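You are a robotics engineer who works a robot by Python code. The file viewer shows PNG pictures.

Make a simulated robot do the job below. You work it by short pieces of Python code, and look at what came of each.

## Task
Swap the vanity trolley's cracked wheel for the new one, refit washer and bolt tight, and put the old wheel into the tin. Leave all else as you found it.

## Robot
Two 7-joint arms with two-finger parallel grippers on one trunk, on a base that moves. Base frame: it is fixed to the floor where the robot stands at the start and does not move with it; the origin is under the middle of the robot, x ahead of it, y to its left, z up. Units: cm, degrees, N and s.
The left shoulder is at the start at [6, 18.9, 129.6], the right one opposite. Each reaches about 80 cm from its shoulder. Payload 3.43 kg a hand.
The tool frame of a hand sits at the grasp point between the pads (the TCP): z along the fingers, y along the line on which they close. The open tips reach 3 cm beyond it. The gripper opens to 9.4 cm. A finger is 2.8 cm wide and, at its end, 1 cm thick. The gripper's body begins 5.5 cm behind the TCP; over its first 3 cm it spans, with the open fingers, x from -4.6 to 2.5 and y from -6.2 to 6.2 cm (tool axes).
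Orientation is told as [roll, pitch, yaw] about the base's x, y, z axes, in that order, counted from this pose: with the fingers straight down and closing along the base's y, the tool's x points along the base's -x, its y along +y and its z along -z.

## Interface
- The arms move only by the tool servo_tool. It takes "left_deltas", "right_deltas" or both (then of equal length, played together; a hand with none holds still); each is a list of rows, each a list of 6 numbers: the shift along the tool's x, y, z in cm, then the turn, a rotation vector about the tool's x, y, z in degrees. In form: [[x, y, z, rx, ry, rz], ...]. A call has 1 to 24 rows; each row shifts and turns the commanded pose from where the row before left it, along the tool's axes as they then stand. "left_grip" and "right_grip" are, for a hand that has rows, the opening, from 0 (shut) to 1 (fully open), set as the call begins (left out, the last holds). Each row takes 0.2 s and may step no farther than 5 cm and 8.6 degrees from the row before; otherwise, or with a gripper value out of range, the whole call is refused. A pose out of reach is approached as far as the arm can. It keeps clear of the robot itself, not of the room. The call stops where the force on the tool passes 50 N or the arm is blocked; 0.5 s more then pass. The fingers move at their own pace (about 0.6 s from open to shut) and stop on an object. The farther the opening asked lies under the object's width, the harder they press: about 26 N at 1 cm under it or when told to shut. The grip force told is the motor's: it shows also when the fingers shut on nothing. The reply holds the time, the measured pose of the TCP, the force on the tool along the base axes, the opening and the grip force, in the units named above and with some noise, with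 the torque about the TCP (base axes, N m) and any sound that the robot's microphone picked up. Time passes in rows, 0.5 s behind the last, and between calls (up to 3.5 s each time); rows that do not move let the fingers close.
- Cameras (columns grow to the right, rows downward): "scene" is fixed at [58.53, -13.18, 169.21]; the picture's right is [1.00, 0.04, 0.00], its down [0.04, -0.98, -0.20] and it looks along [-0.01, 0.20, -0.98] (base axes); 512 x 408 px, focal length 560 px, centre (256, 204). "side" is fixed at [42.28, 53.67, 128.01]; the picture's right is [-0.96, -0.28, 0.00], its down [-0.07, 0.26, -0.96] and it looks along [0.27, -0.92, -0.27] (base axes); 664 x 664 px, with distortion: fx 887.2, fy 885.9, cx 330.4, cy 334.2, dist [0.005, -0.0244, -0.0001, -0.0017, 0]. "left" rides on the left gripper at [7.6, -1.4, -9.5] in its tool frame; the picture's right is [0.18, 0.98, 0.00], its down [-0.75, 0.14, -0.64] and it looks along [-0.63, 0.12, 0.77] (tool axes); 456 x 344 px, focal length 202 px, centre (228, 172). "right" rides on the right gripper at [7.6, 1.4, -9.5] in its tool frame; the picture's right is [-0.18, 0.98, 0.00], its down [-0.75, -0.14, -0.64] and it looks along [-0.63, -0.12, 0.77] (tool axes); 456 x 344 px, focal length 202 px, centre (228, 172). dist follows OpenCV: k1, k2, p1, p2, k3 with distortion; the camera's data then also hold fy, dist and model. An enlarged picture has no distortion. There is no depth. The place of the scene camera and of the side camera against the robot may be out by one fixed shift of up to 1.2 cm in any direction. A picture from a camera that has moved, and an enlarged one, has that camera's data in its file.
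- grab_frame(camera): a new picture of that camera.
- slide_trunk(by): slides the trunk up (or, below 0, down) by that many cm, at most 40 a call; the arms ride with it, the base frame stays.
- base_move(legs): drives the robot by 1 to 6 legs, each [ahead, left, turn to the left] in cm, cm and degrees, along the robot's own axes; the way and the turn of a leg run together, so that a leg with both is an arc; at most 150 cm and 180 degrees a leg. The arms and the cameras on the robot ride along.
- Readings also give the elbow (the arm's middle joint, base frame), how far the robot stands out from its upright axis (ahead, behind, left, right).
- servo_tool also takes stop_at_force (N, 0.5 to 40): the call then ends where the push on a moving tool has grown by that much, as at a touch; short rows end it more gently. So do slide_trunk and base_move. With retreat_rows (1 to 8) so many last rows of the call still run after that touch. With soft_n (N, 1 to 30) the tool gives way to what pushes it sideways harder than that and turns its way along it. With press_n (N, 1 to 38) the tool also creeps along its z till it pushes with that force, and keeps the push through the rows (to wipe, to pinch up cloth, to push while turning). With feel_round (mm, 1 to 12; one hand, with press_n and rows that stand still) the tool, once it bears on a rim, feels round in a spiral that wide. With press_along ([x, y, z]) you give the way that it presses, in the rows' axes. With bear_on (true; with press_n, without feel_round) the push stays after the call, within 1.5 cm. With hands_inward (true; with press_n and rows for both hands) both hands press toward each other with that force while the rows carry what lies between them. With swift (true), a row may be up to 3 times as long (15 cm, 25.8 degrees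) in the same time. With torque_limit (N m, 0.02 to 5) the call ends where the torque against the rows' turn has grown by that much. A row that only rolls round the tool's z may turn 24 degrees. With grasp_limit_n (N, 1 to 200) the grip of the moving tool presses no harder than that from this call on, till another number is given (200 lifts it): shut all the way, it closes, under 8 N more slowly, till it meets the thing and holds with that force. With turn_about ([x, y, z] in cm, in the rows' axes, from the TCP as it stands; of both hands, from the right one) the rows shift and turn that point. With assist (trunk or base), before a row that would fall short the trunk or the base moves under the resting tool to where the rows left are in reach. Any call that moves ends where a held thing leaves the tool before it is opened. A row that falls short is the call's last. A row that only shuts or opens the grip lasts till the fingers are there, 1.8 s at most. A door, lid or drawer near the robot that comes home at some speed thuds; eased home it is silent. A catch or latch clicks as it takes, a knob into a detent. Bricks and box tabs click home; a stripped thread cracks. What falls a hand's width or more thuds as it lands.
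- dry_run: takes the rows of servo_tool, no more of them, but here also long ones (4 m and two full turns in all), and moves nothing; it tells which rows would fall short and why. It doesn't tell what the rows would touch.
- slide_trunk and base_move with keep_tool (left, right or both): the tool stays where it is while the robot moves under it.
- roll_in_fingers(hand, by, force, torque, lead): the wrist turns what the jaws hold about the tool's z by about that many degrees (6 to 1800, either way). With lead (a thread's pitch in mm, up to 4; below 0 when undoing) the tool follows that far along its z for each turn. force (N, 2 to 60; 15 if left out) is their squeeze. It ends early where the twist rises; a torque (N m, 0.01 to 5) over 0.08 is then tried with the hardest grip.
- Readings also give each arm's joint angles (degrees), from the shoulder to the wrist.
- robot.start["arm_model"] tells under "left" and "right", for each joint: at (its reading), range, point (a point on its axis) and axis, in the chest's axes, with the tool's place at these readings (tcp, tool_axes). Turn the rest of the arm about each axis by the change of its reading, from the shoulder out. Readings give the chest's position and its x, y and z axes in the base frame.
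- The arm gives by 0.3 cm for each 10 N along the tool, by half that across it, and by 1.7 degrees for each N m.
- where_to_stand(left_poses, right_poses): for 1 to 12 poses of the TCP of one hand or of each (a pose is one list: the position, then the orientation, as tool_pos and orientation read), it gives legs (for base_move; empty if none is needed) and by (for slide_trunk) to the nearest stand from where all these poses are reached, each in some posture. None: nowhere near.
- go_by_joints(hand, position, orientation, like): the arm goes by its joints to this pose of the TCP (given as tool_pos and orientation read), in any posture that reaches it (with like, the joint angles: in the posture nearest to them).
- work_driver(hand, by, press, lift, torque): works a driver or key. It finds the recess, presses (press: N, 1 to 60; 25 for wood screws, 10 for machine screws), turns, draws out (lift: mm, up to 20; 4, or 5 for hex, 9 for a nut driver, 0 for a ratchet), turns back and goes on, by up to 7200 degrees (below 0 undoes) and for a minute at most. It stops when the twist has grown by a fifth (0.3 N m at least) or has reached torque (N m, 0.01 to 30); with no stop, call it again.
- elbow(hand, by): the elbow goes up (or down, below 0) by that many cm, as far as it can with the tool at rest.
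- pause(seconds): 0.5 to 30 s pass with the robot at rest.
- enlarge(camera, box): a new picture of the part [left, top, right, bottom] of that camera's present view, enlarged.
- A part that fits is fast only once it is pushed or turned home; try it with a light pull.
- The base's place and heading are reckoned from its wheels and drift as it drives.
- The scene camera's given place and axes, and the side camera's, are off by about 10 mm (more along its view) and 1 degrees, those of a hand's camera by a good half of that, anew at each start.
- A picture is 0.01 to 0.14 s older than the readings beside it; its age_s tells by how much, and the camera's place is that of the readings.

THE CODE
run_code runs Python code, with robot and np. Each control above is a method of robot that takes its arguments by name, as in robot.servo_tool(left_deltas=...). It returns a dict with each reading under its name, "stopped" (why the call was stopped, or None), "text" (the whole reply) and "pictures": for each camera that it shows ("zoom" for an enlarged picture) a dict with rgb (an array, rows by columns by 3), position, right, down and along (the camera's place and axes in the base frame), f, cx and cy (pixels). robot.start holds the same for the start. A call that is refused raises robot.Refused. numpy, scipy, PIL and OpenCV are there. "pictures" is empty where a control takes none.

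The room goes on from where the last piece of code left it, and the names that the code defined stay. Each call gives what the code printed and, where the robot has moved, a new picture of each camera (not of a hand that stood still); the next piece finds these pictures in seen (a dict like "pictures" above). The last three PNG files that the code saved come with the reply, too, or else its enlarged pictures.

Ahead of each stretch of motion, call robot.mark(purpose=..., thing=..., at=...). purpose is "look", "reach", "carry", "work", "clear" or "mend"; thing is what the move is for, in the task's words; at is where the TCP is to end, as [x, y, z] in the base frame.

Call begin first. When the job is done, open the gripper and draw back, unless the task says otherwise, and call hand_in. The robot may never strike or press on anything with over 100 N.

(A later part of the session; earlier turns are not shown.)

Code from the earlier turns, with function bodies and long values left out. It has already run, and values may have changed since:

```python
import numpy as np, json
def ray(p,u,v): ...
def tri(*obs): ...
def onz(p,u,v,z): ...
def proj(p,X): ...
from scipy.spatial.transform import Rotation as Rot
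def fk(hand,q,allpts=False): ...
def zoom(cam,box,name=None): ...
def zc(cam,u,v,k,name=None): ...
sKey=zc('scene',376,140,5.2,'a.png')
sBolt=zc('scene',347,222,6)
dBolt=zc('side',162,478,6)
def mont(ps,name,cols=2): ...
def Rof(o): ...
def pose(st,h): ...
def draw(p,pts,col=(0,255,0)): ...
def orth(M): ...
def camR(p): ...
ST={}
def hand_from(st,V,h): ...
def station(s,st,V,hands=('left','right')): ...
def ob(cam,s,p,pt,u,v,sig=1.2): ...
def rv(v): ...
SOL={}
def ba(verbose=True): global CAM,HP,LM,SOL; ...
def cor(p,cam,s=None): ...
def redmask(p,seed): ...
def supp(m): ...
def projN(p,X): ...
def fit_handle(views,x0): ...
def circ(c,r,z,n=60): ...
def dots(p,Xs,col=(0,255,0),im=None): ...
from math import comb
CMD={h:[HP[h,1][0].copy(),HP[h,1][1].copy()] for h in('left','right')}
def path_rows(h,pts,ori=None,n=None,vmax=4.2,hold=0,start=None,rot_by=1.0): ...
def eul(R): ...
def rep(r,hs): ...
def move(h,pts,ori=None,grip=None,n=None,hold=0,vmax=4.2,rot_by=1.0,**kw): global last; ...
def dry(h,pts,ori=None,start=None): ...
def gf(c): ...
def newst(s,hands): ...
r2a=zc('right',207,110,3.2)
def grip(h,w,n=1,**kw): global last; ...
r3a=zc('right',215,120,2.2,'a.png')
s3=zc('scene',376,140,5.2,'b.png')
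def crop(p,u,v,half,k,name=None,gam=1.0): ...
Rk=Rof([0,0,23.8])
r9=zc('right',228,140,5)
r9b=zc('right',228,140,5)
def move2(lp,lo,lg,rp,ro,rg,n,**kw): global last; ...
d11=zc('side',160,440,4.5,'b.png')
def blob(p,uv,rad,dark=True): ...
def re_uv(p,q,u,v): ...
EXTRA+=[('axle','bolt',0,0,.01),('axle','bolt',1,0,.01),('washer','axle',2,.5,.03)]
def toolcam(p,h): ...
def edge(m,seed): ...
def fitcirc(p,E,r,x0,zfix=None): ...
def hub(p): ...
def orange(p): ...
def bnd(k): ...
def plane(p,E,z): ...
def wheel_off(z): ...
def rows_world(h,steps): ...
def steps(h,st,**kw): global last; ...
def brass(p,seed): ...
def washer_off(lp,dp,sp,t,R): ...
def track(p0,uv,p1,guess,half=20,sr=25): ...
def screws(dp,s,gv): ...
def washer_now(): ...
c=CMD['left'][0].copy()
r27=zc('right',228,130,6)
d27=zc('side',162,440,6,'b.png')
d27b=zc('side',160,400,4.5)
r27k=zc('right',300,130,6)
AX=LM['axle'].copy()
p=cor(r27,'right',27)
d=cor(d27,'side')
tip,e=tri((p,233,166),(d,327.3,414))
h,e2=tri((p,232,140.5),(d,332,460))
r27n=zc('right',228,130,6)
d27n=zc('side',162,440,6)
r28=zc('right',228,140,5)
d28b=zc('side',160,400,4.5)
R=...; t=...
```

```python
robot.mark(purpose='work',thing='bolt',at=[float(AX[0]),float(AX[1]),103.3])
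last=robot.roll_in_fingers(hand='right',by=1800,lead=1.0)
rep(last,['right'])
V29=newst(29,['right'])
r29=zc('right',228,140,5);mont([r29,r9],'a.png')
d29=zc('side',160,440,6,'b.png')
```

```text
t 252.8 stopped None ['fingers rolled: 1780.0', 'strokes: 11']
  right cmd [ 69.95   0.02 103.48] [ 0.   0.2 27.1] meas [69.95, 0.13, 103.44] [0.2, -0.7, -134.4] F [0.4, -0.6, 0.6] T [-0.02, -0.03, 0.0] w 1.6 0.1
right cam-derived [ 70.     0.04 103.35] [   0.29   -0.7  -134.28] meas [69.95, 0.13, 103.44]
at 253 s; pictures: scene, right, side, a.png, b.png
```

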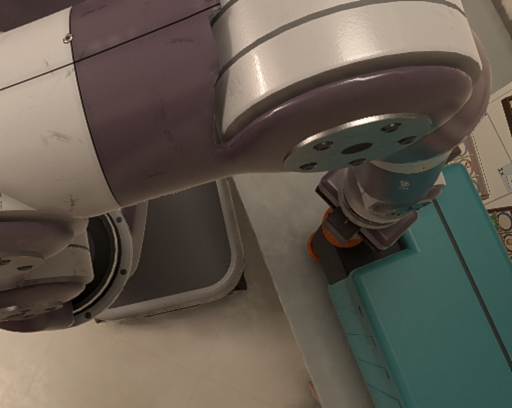

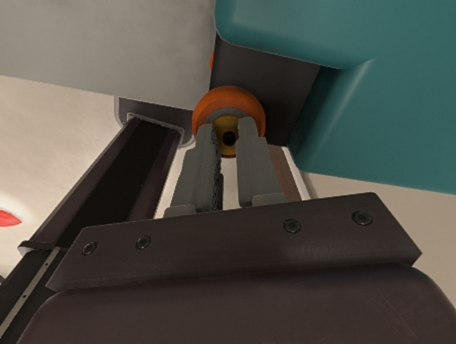

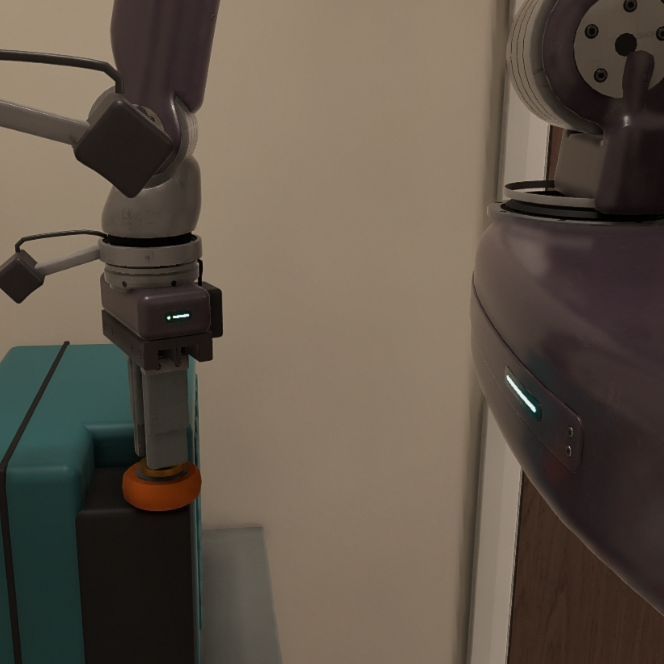

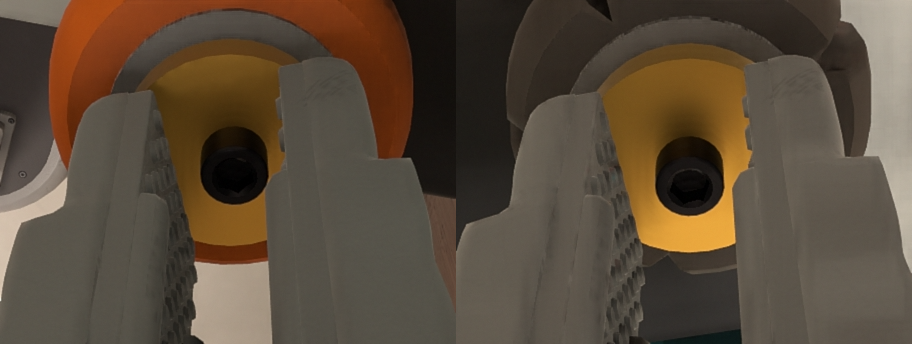

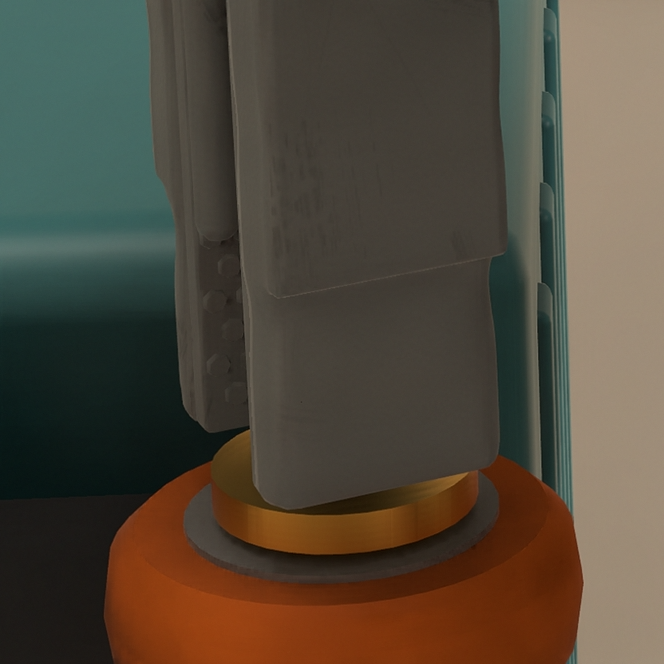

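```python
CMD['right']=[ST['right',29][0].copy(),ST['right',29][1].copy()];c=CMD['right'][0].copy();H1=LM['h1'].copy()
def timed_rows(h,pts,R1_,fp,fr):
    t0,R0_=CMD[h];P=np.vstack([t0]+[np.array(p,float) for p in pts]);m=len(P)-1
    u=np.linspace(0,1,400);C=sum(comb(m,i)*((1-u)**(m-i)*u**i)[:,None]*P[i] for i in range(m+1))
    s=np.r_[0,np.cumsum(np.linalg.norm(np.diff(C,axis=0),axis=1))];w=Rot.from_matrix(R0_.T@R1_).as_rotvec()
    rows=[];t,R=t0,R0_;tr=[]
    for a,b in zip(fp,fr):
        tn=np.array([np.interp(a*s[-1],s,C[:,k]) for k in range(3)]);Rn=R0_@Rot.from_rotvec(w*b).as_matrix()
        rows.append([float(v) for v in np.r_[R.T@(tn-t),np.degrees(Rot.from_matrix(R.T@Rn).as_rotvec())]]);t,R=tn,Rn;tr.append((t,R))
    return rows,[t,R],tr
x=np.arange(1,25)/24;y=x**1.35
rows,end,tr=timed_rows('right',[[c[0],c[1],110],[H1[0],H1[1],111],[H1[0],H1[1],102],[H1[0],H1[1],92.5]],Rof([0,0,23.7]),.3*y+.7*(3*y*y-2*y**3),np.minimum(1,np.arange(1,25)/19))
print('camera to left hand',min(np.linalg.norm((t+R@[10,1.4,-11])[:2]-[64.3,32]) for t,R in tr),[t.round(1) for t,R in tr[::3]])
print(robot.dry_run(right_deltas=rows)['text'])
robot.mark(purpose='reach',thing='hex key',at=[float(H1[0]),float(H1[1]),86.7])
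last=robot.servo_tool(right_deltas=rows,right_grip=4/9.4);CMD['right']=end;rep(last,['right'])
V30=newst(30,['right','left'])
r30=zc('right',207,110,3.2);s30=zc('scene',376,140,5.2);s30b=zc('scene',347,222,6);d30=zc('side',162,478,6)
l30=zc('left',140,92,6)
mont([r30,r2a,s30,l30],'a.png');mont([d30,dBolt],'b.png');mont([s30b,sBolt],'c.png')
```

```text
camera to left hand 14.425235498300916 [array([ 70. ,   0.1, 103.5]), array([ 70.1,   0.4, 104.7]), array([ 70.7,   2.1, 106.5]), array([ 72. ,   5.8, 107.8]), array([ 73.9,  10.9, 107.6]), array([ 75.7,  16. , 104.7]), array([76.6, 18.5, 99.3]), array([76.7, 18.9, 94.4])]
every row is in reach
t 258.0 stopped None ["right joints allow a turn about the tool's z of: [160.0, -180.0]"]
  right cmd [76.72 18.95 92.5 ] [ 0.   0.  23.7] meas [76.77, 18.91, 92.66] [0.2, -0.3, 23.4] F [-0.1, -0.2, 0.2] T [0.02, -0.01, -0.02] w 3.99 0.1
right cam-derived [76.9  18.96 92.62] [ 0.18 -0.31 23.48] meas [76.77, 18.91, 92.66]
left cam-derived [ 64.35  32.01 114.12] [ 0.01 -0.32 15.66] meas [64.39, 31.93, 114.09]
at 258 s; pictures: scene, right, side, a.png, b.png, c.png
```

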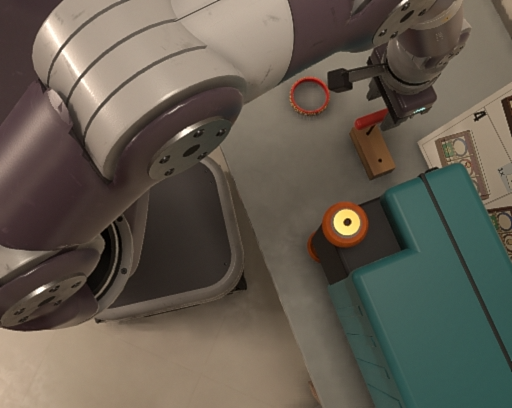

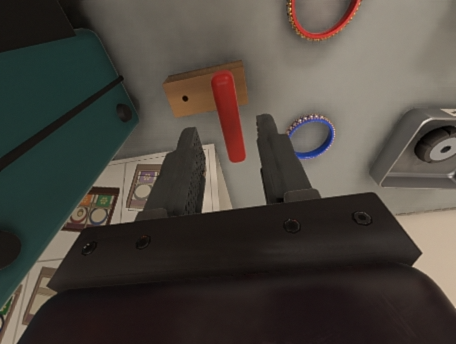

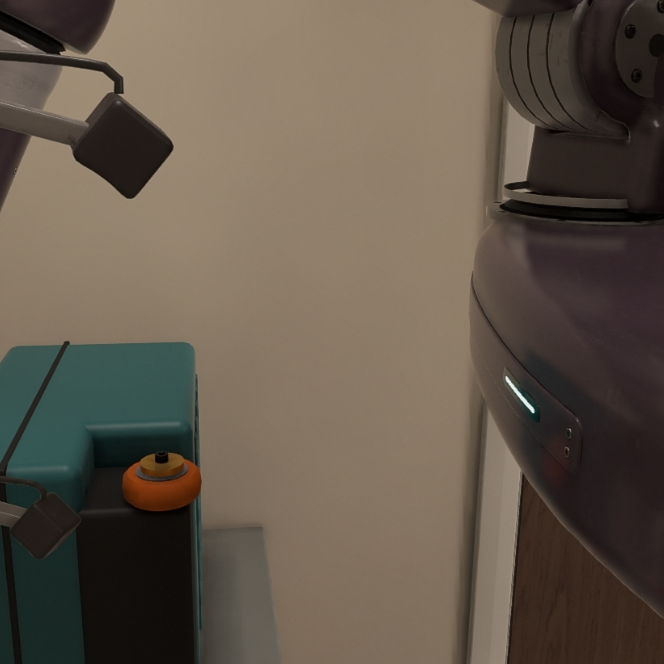

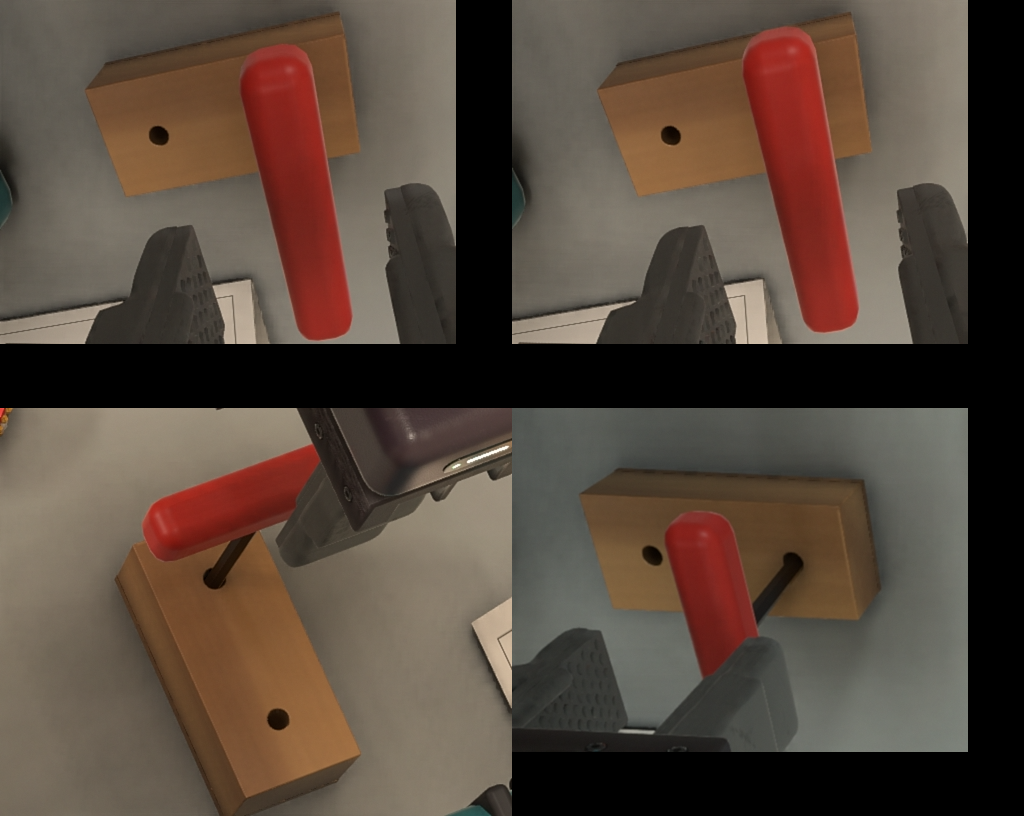

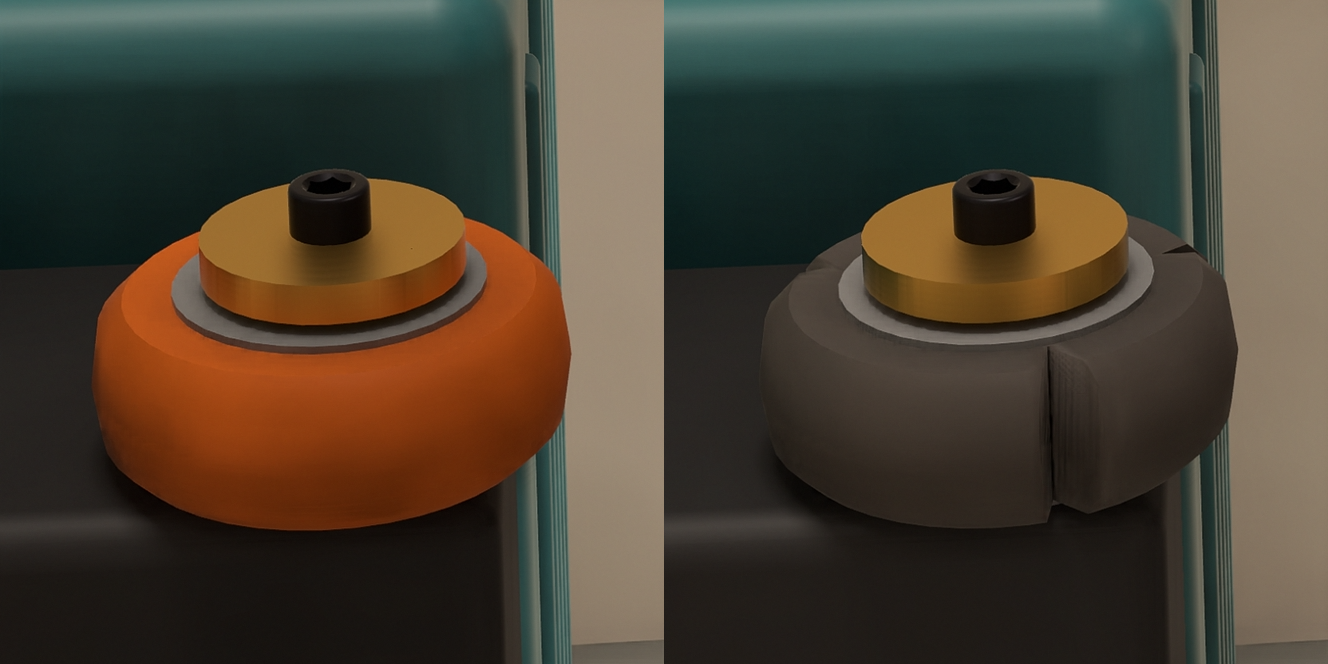

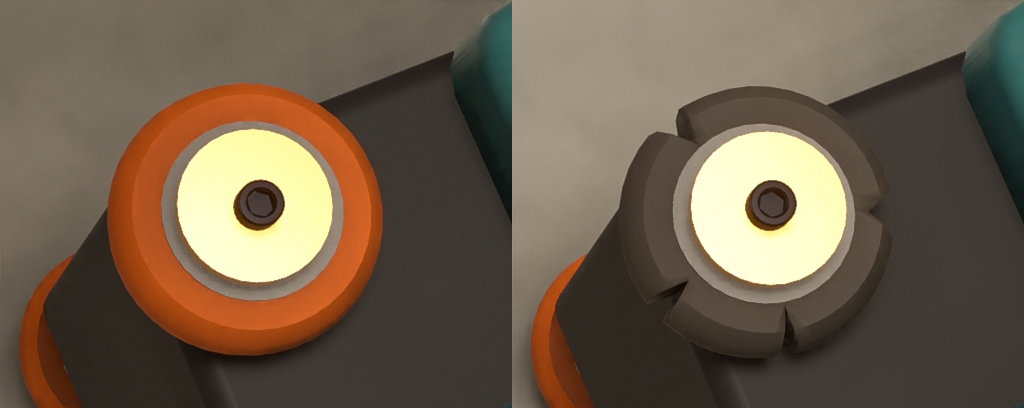

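```python
for k,(u,v) in dict(h2=(158.5,135),cA=(86,89),cB=(126,196),cC=(344,34),bA=(105,64),cD=(359,151)).items():
    ob('right',30,r30,k,*track(r2a,(u,v),r30,(u,v),half=12,sr=8),.8)
ba(False);H1=LM['h1'].copy();t,R=HP['right',30]
a=track(sKey,(152,122),s30,(163,114),half=22,sr=12);s=cor(sKey,'scene');sh=onz(s,*a,87.2)-onz(s,152,122,87.2);print('shift',sh)
ax=np.array([sh[0],sh[1],8.8]);ax/=np.linalg.norm(ax);hc=np.array([H1[0]+sh[0],H1[1]+sh[1],86.56])
Rg=Rot.from_rotvec(np.cross([0,0,1],ax)).as_matrix()@Rof([0,0,23.7]);print(hc,eul(Rg),t)
CMD['right']=[t.copy(),R.copy()]
move('right',[hc+3.5*ax,hc+.15*ax],Rg,n=5)
grip('right',0,grasp_limit_n=200)
V31=newst(31,['right'])
r31=zc('right',215,120,2.2);s31=zc('scene',376,140,5.2)
mont([r31,r3a,s31,s3],'a.png')
```

```text
rms 0.51
  big ('right', 6, 'cD') [-0.  -3.3]
shift [0.3  0.25 0.  ]
[77.03  19.192 86.56 ] [-0.705  2.44  23.685] [76.804 18.964 92.654]
t 259.4 stopped None ["right joints allow a turn about the tool's z of: [160.0, -180.0]"]
  right cmd [77.04 19.2  86.71] [-0.7  2.4 23.7] meas [77.03, 19.14, 86.95] [-0.9, 2.4, 23.7] F [-0.6, -0.2, -0.4] T [-0.01, 0.03, -0.03] w 3.99 0.1
t 260.0 stopped None ["right joints allow a turn about the tool's z of: [160.0, -180.0]"]
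  right cmd [77.04 19.2  86.71] [-0.7  2.4 23.7] meas [77.1, 19.29, 86.94] [-0.9, 2.4, 23.7] F [-0.7, 0.7, -0.2] T [0.0, -0.01, 0.0] w 2.06 26.2
right cam-derived [77.19 19.18 86.85] [-0.86  2.53 23.78] meas [77.1, 19.29, 86.94]
at 260 s; pictures: scene, right, side, a.png
```

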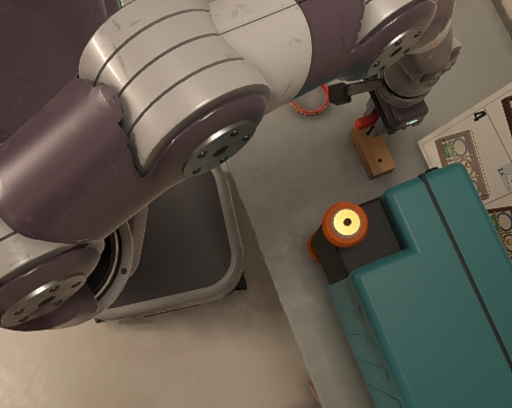

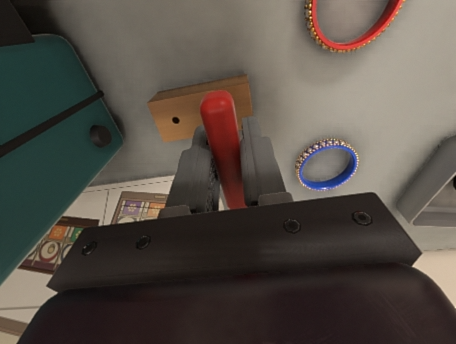

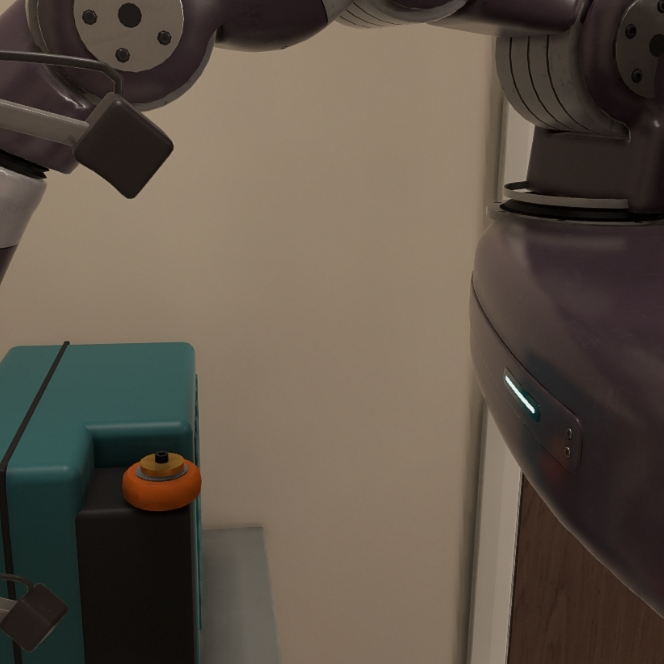

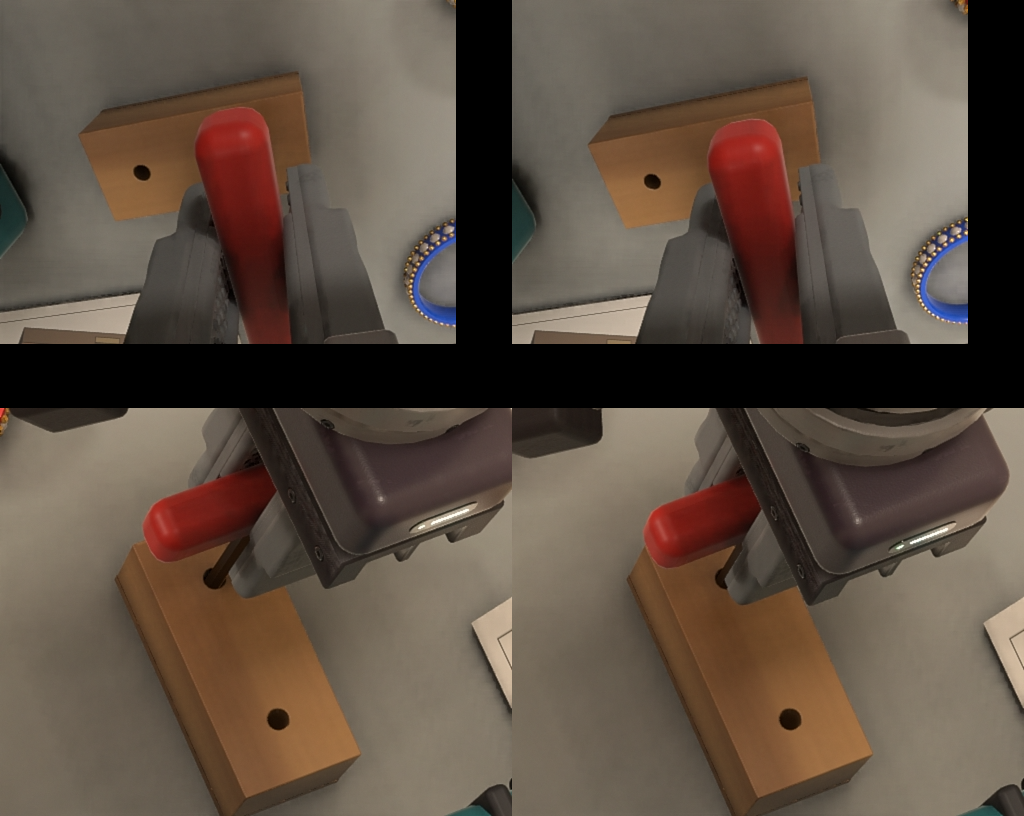

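```python
CMD['right']=[ST['right',31][0].copy(),ST['right',31][1].copy()];c=CMD['right'][0].copy();KZ2=c[2];B=LM['bolt'].copy()
robot.mark(purpose='carry',thing='hex key',at=[float(B[0]),float(B[1]),111.9])
move('right',[c+13.5*ax,[c[0],c[1],114],[c[0],c[1],118.5],[B[0],B[1],113.0]],[0,0,23.7])
V32=newst(32,['right'])
d32=zc('side',160,420,6,'a.png');d32b=zc('side',155,330,3,'b.png');s32=zc('scene',350,220,6);r32=zc('right',228,95,6)
crop(s32,260,200,70,5,'c.png',.6)
```

```text
t 263.4 stopped None ["right joints allow a turn about the tool's z of: [180.0, -160.0]"]
  right cmd [ 69.9   -0.05 113.  ] [ 0.   0.  23.7] meas [69.84, -0.22, 113.01] [0.1, -0.2, 24.0] F [-0.3, -0.9, -0.6] T [0.03, 0.02, -0.02] w 2.04 25.7
right cam-derived [ 69.94  -0.12 112.99] [ 0.1  -0.23 23.99] meas [69.84, -0.22, 113.01]
at 263 s; pictures: scene, right, side, a.png, b.png, c.png
```

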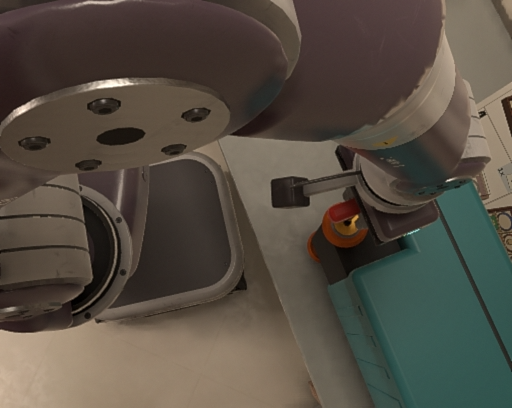

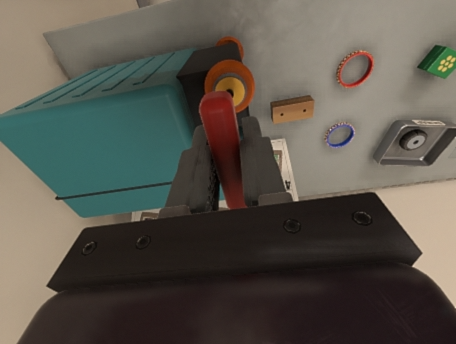

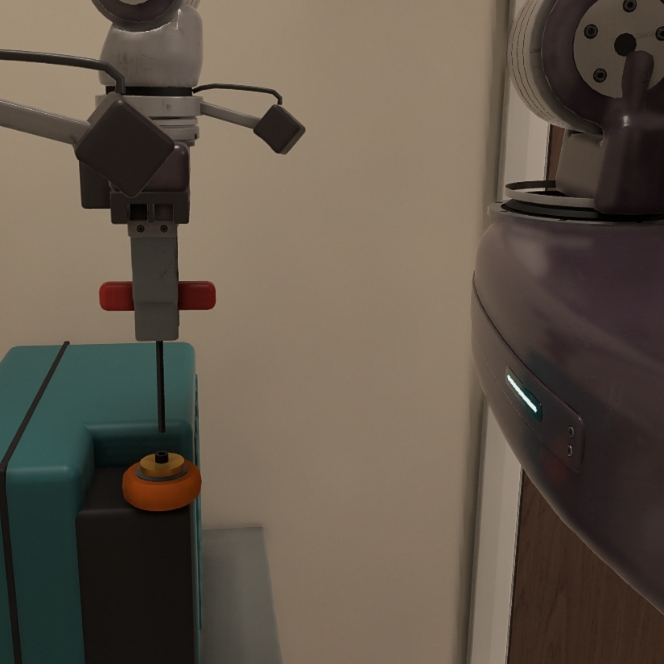

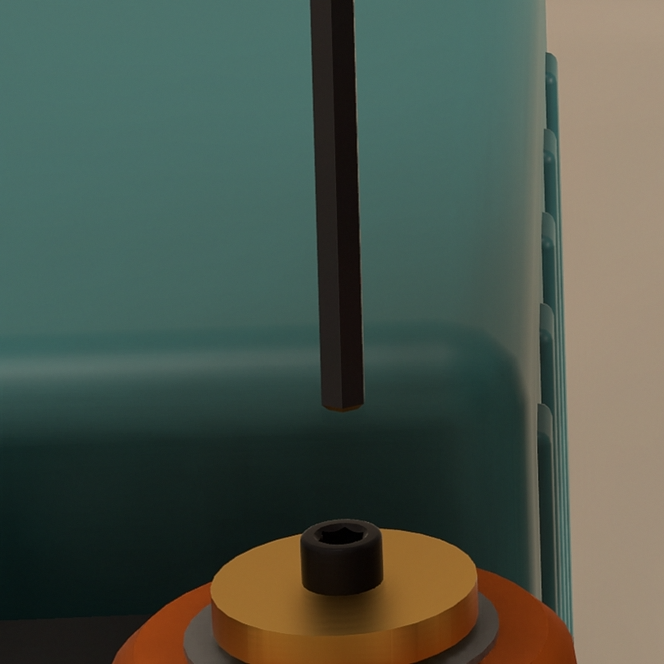

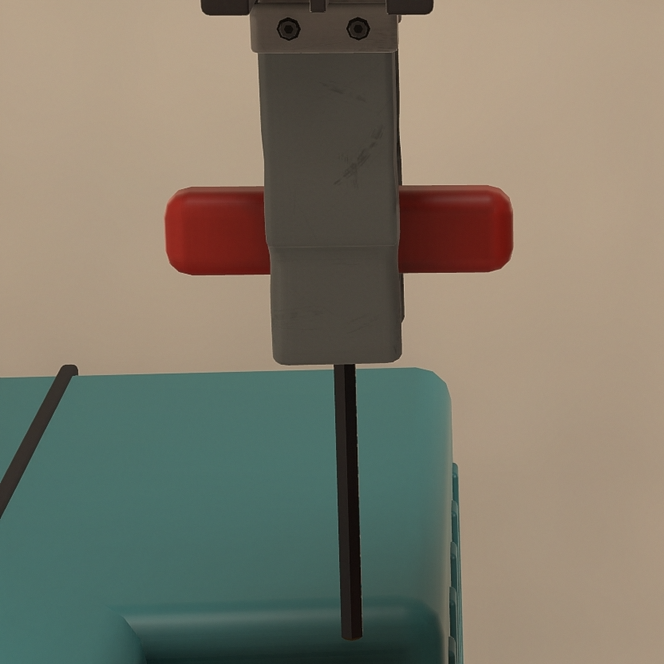

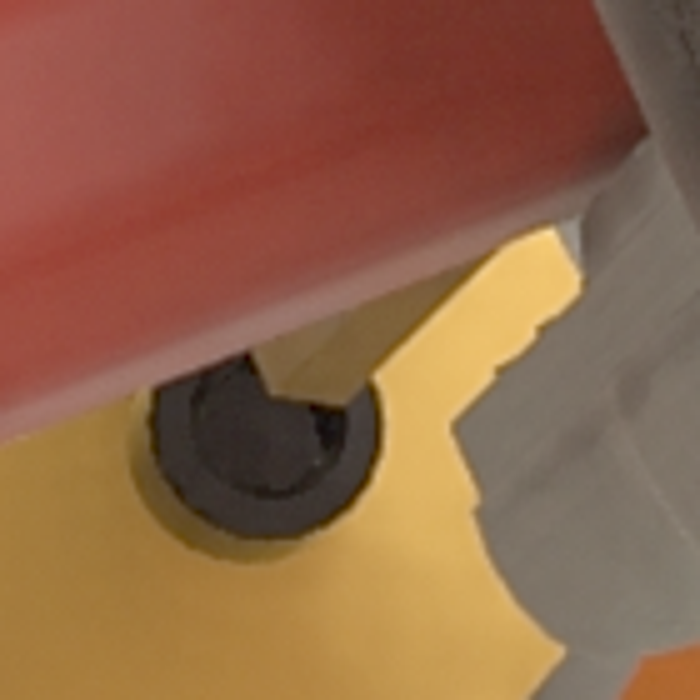

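```python
ob('side',32,d32b,('scr','right',32,-1,1),288.5,29);ob('side',32,d32b,('scr','right',32,1,1),358.5,28)
ba(False);t,R=HP['right',32]
tip,e=tri((cor(s32,'scene'),253.0,198.6),(cor(d32,'side'),342.5,405.5));b4,e2=tri((cor(s32,'scene'),243.3,215.3),(cor(d32,'side'),341.5,531.3))
TIP2=R.T@(tip-t);print(tip-b4,e,'tip in tool',TIP2)
d=cor(d32b,'side');print(proj(d,tip),proj(d,tip+[0,0,6.5]))
print('height px',track(dBolt,(329,185),d30,(329,185),half=44,sr=6))
mont([crop(sBolt,261,203,28,8,gam=.5),crop(s30b,261,203,28,8,gam=.5),crop(dBolt,329,200,56,4,gam=.5),crop(d30,329,200,56,4,gam=.5)],'a.png')
```

```text
rms 0.51
  big ('right', 6, 'cD') [-0.  -3.3]
[-0.09  0.04  1.67] [0. 0.] tip in tool [ 0.046  0.151 10.501]
[351.962 637.599] [342.58  382.828]
height px (np.float64(328.5382966995239), np.float64(185.01769063062966))
at 263 s; pictures: a.png
```

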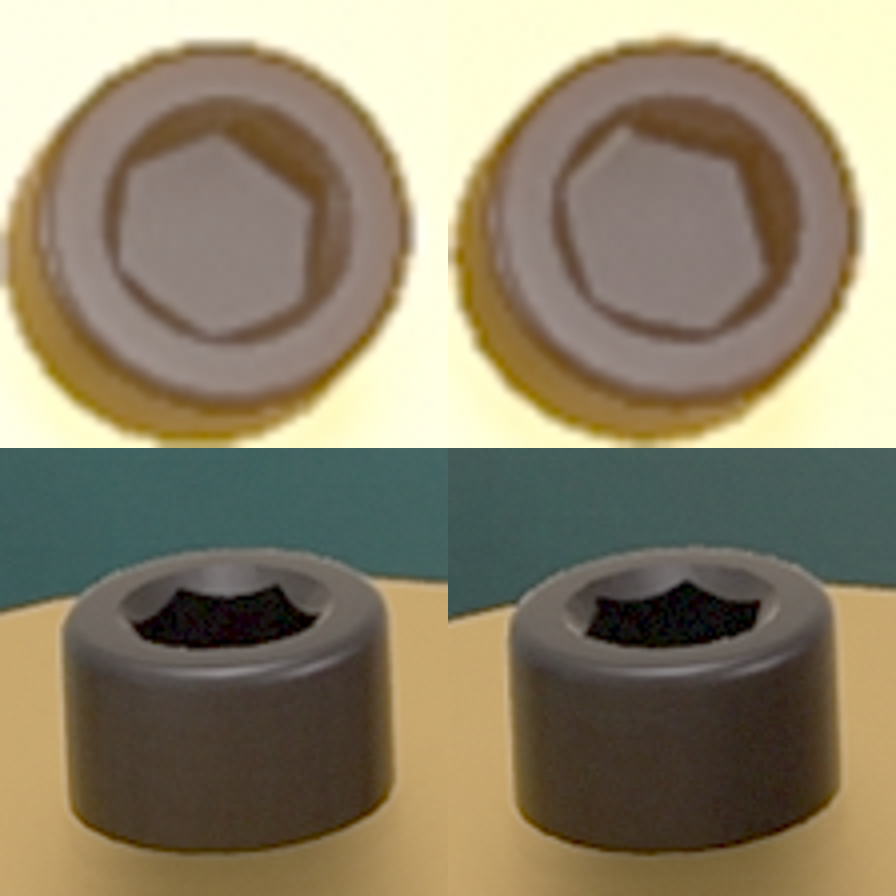

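```python
CMD['right']=[t.copy(),R.copy()]
tg=t+(b4-tip)+[0,0,.55]
robot.mark(purpose='work',thing='bolt',at=[float(v) for v in tg])
move('right',[tg])
last=robot.work_driver(hand='right',by=360,press=10,lift=5)
print(last['text'])
V33=newst(33,['right'])
d33=zc('side',162,478,6);d33c=zc('side',155,350,3,'b.png')
mont([crop(dBolt,329,200,56,4,gam=.5),crop(d33,329,200,56,4,gam=.5),zc('right',215,120,2.2),r31],'a.png')
```

```text
t 264.2 stopped None ["right joints allow a turn about the tool's z of: [180.0, -160.0]"]
  right cmd [ 69.98  -0.21 111.86] [ 0.1 -0.2 24. ] meas [70.01, -0.17, 111.76] [0.1, -0.2, 24.0] F [-0.1, 0.0, -0.7] T [0.04, 0.01, -0.01] w 2.04 25.8
time: 283.0
left_tool_pos: [64.35, 31.96, 114.04]
left_orientation: [0.1, -0.3, 15.6]
left_contact_force: [0.8, 0.1, -0.2]
left_torque: [0.01, -0.04, -0.02]
left_gripper_width: 4.45
left_grip_force: 0.0
left_joint angles: [-10.1, 11.7, 25.2, 111.7, -0.1, 31.2, 10.8]
left_elbow: [47.26, 30.41, 156.13]
right_tool_pos: [70.02, 0.0, 111.0]
right_orientation: [-0.8, 0.3, -58.1]
right_contact_force: [0.0, 0.5, -2.2]
right_torque: [0.03, 0.04, 0.04]
right_gripper_width: 2.06
right_grip_force: 25.6
right_joint angles: [0.7, 6.5, 36.9, 111.9, -0.1, 25.4, 72.5]
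right_elbow: [56.17, -3.76, 154.39]
trunk travel left (down, up): [-86.9, 12.1]
robot x, y, heading: [30.51, 9.37, 14.9]
stands out: [43.1, 24.1, 26.5, 25.6]
chest position: [30.77, 9.33, 129.79]
chest axes: [[0.9661, 0.2583, -0.0014], [-0.2583, 0.9661, 0.0003], [0.0014, 0.0001, 1.0]]
turned: 51.0
stopped: the grip bears no more twist
right cam-derived [ 70.15  -0.05 110.73] [ -0.74   0.26 -58.23] meas [70.02, 0.0, 111.0]
at 283 s; pictures: scene, right, side, b.png, a.png
```

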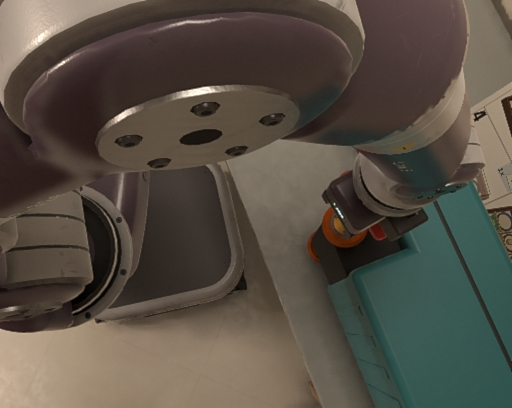

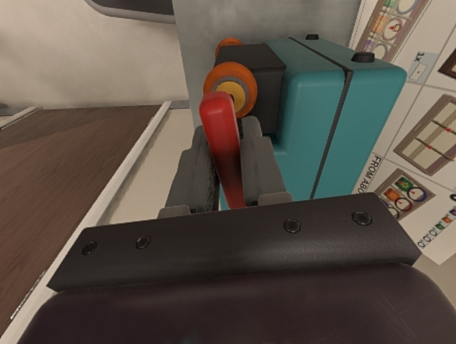

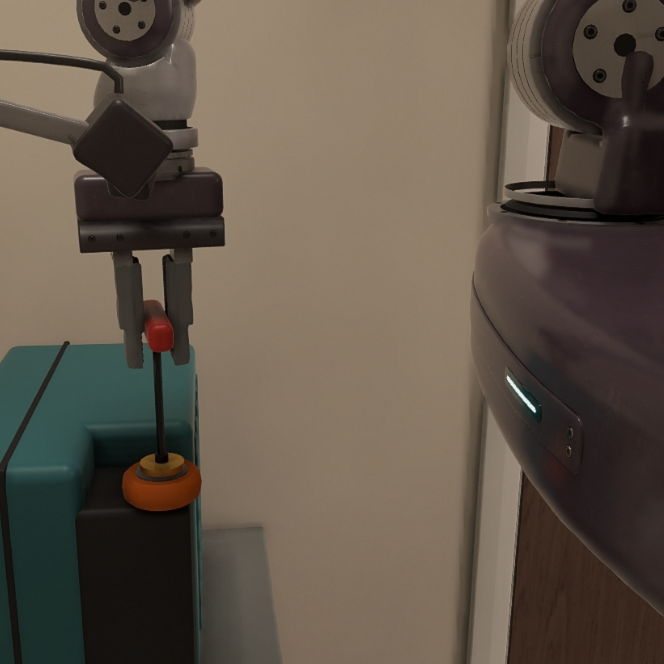

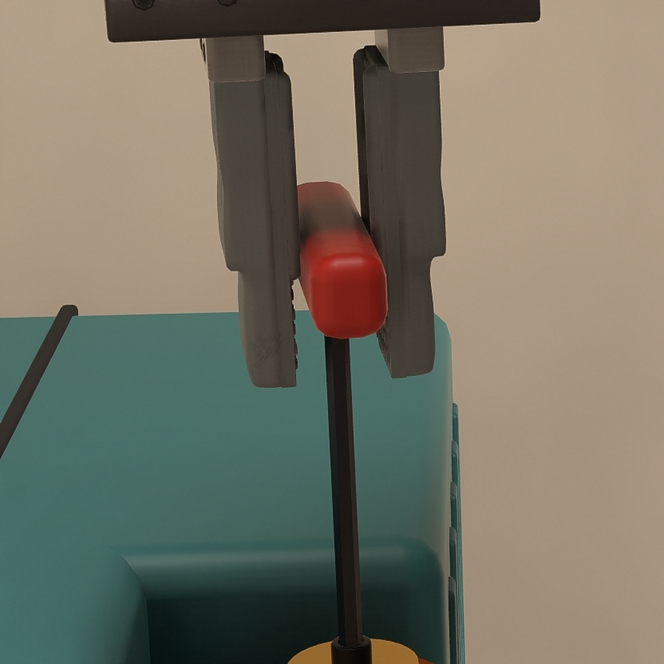

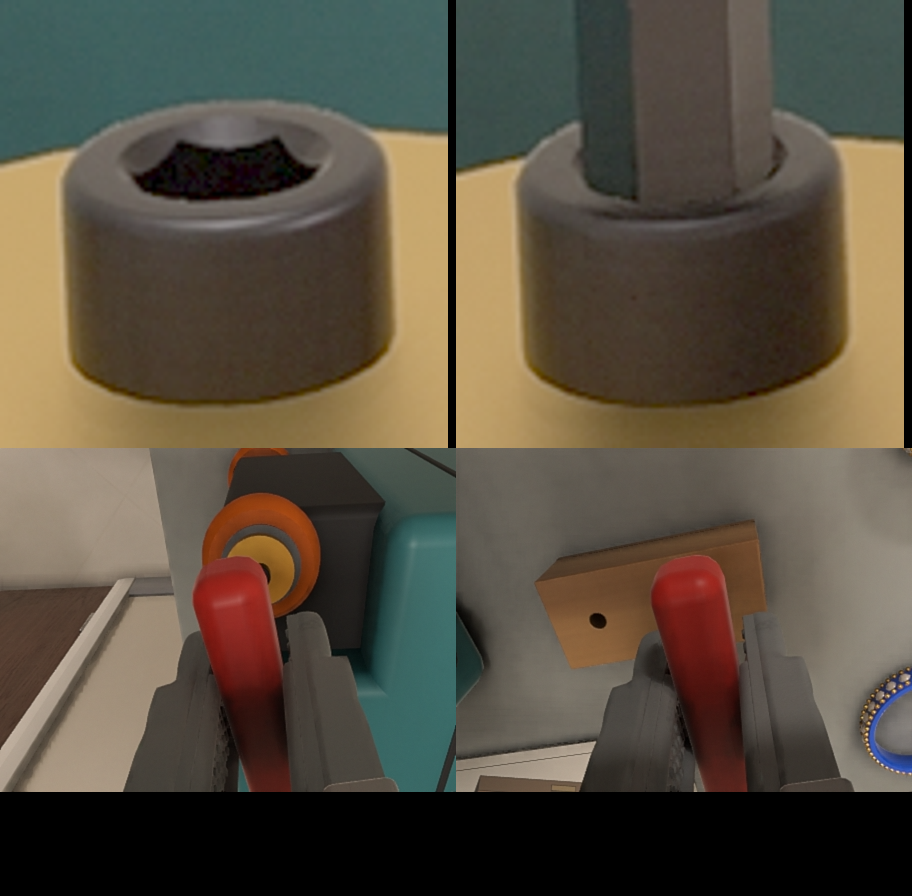

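```python
last=robot.servo_tool(right_deltas=[[0,0,0,0,0,2.0]]*9+[[0.]*6]*2,turn_about=[float(v) for v in TIP2],torque_limit=0.8)
rep(last,['right'])
d34=zc('side',162,478,6)
mont([crop(d33,329,200,56,4,gam=.5),crop(d34,329,200,56,4,gam=.5),zc('right',215,120,2.2),r31],'a.png')
```

```text
t 286.1 stopped None ["right joints allow a turn about the tool's z of: [80.0, -260.0]"]
  right cmd [ 69.98  -0.21 111.86] [ 0.1 -0.2 24. ] meas [69.97, -0.08, 110.94] [-0.7, 0.0, -76.0] F [1.3, -1.9, 0.0] T [0.01, -0.09, 0.69] w 2.1 26.5
at 286 s; pictures: scene, right, side, a.png
```

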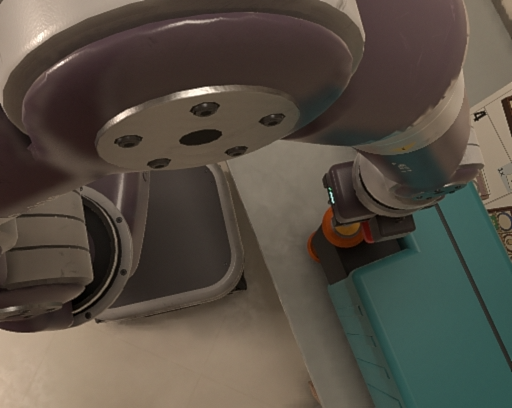

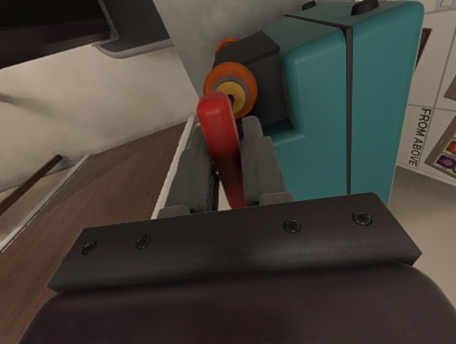

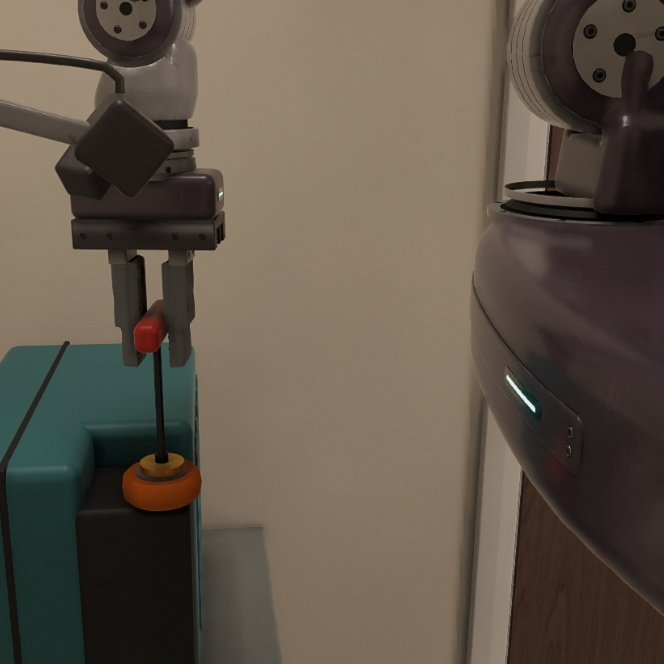

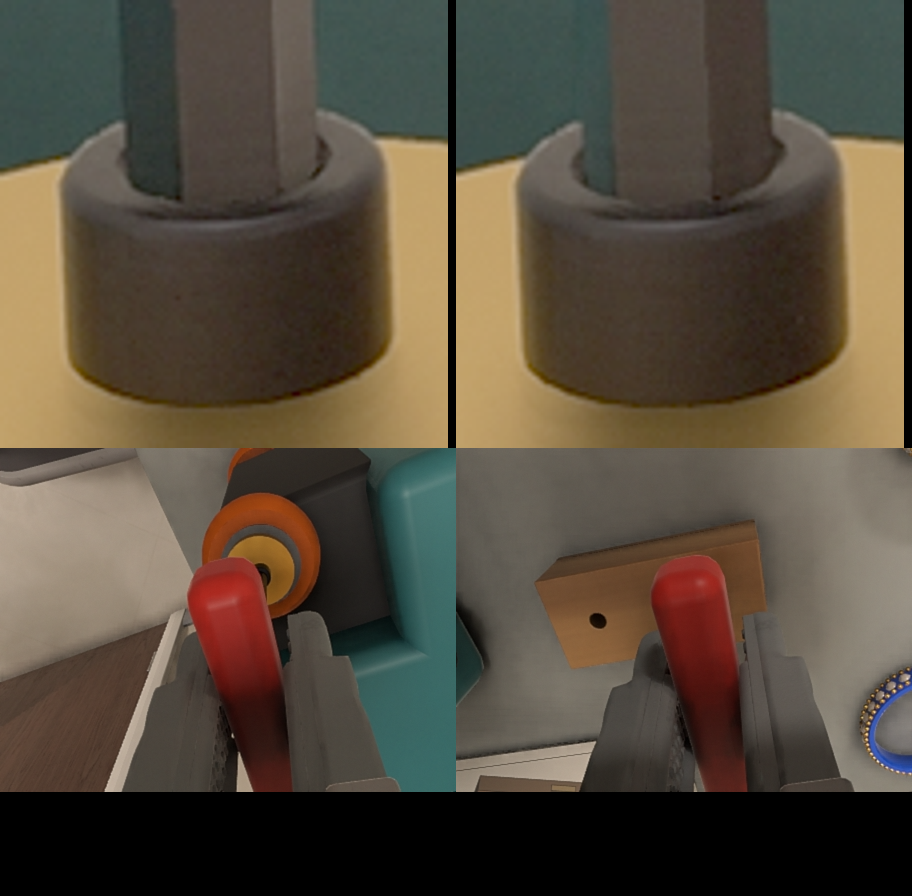

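```python
V34=newst(34,['right']);t,R=ST['right',34][:2];H1=LM['h1'].copy()
pre=[[0,0,0,0,0,-3.5],[0,0,0,0,0,-3.5],[0,0,-.3,0,0,0],[0,0,-.6,0,0,0],[0,0,-.7,0,0,0]]
R=R@rv([0,0,-7]);t=t+R@[0,0,-1.6];CMD['right']=[t.copy(),R.copy()]
tg=H1+[0,0,.9]-Rk@TIP2
x=np.arange(1,20)/19;y=x**1.15
rows,end,tr=timed_rows('right',[[t[0],t[1],117],[tg[0],tg[1],119],[tg[0],tg[1],106],tg],Rk,.4*y+.6*(3*y*y-2*y**3),np.minimum(1,(np.arange(1,20)-.5)/11))
print('camera to left hand',min(np.linalg.norm((t+R@[10,1.4,-11])[:2]-[64.3,32]) for t,R in tr),[t.round(1) for t,R in tr[::2]])
assert min(np.linalg.norm((t+R@[10,1.4,-11])[:2]-[64.3,32]) for t,R in tr)>12.5
robot.mark(purpose='carry',thing='hex key',at=[float(tg[0]),float(tg[1]),86.9])
last=robot.servo_tool(right_deltas=pre+rows);CMD['right']=end;rep(last,['right'])
V35=newst(35,['right'])
s35=zc('scene',376,140,5.2);l35=zc('left',140,92,6);r35=zc('right',215,120,2.2);s35b=zc('scene',347,222,6);d35=zc('side',162,478,6)
mont([s35,l35,r35,r31],'a.png')
mont([crop(s35,220,165,40,6,gam=.7),crop(l35,275,160,40,6,gam=.7)],'b.png')
mont([crop(sBolt,261,203,28,8,gam=.5),crop(s35b,261,203,28,8,gam=.5),crop(dBolt,329,200,56,4,gam=.5),crop(d35,329,200,56,4,gam=.5)],'c.png')
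```

```text
right cam-derived [ 70.05  -0.14 110.82] [ -0.69  -0.03 -76.03] meas [69.97, -0.08, 110.94]
camera to left hand 16.179247864151325 [array([ 70.1,   0. , 113.1]), array([ 70.6,   1.6, 114.5]), array([ 71.7,   4.7, 115.4]), array([ 73.2,   8.8, 115. ]), array([ 74.8,  13.2, 112.8]), array([ 76. ,  16.5, 108.4]), array([ 76.6,  18.1, 103.1]), array([76.8, 18.7, 97.8]), array([76.8, 18.8, 93.5]), array([76.8, 18.8, 90.6])]
t 291.4 stopped None ["right joints allow a turn about the tool's z of: [160.0, -180.0]"]
  right cmd [76.83 18.82 90.65] [ 0.   0.  23.8] meas [76.81, 18.91, 90.44] [-0.2, 0.3, 23.4] F [-0.1, 0.2, -0.9] T [0.03, 0.01, -0.02] w 2.06 26.1
right cam-derived [76.82 18.83 90.58] [-0.24  0.3  23.52] meas [76.81, 18.91, 90.44]
at 291 s; pictures: scene, right, side, a.png, b.png, c.png
```

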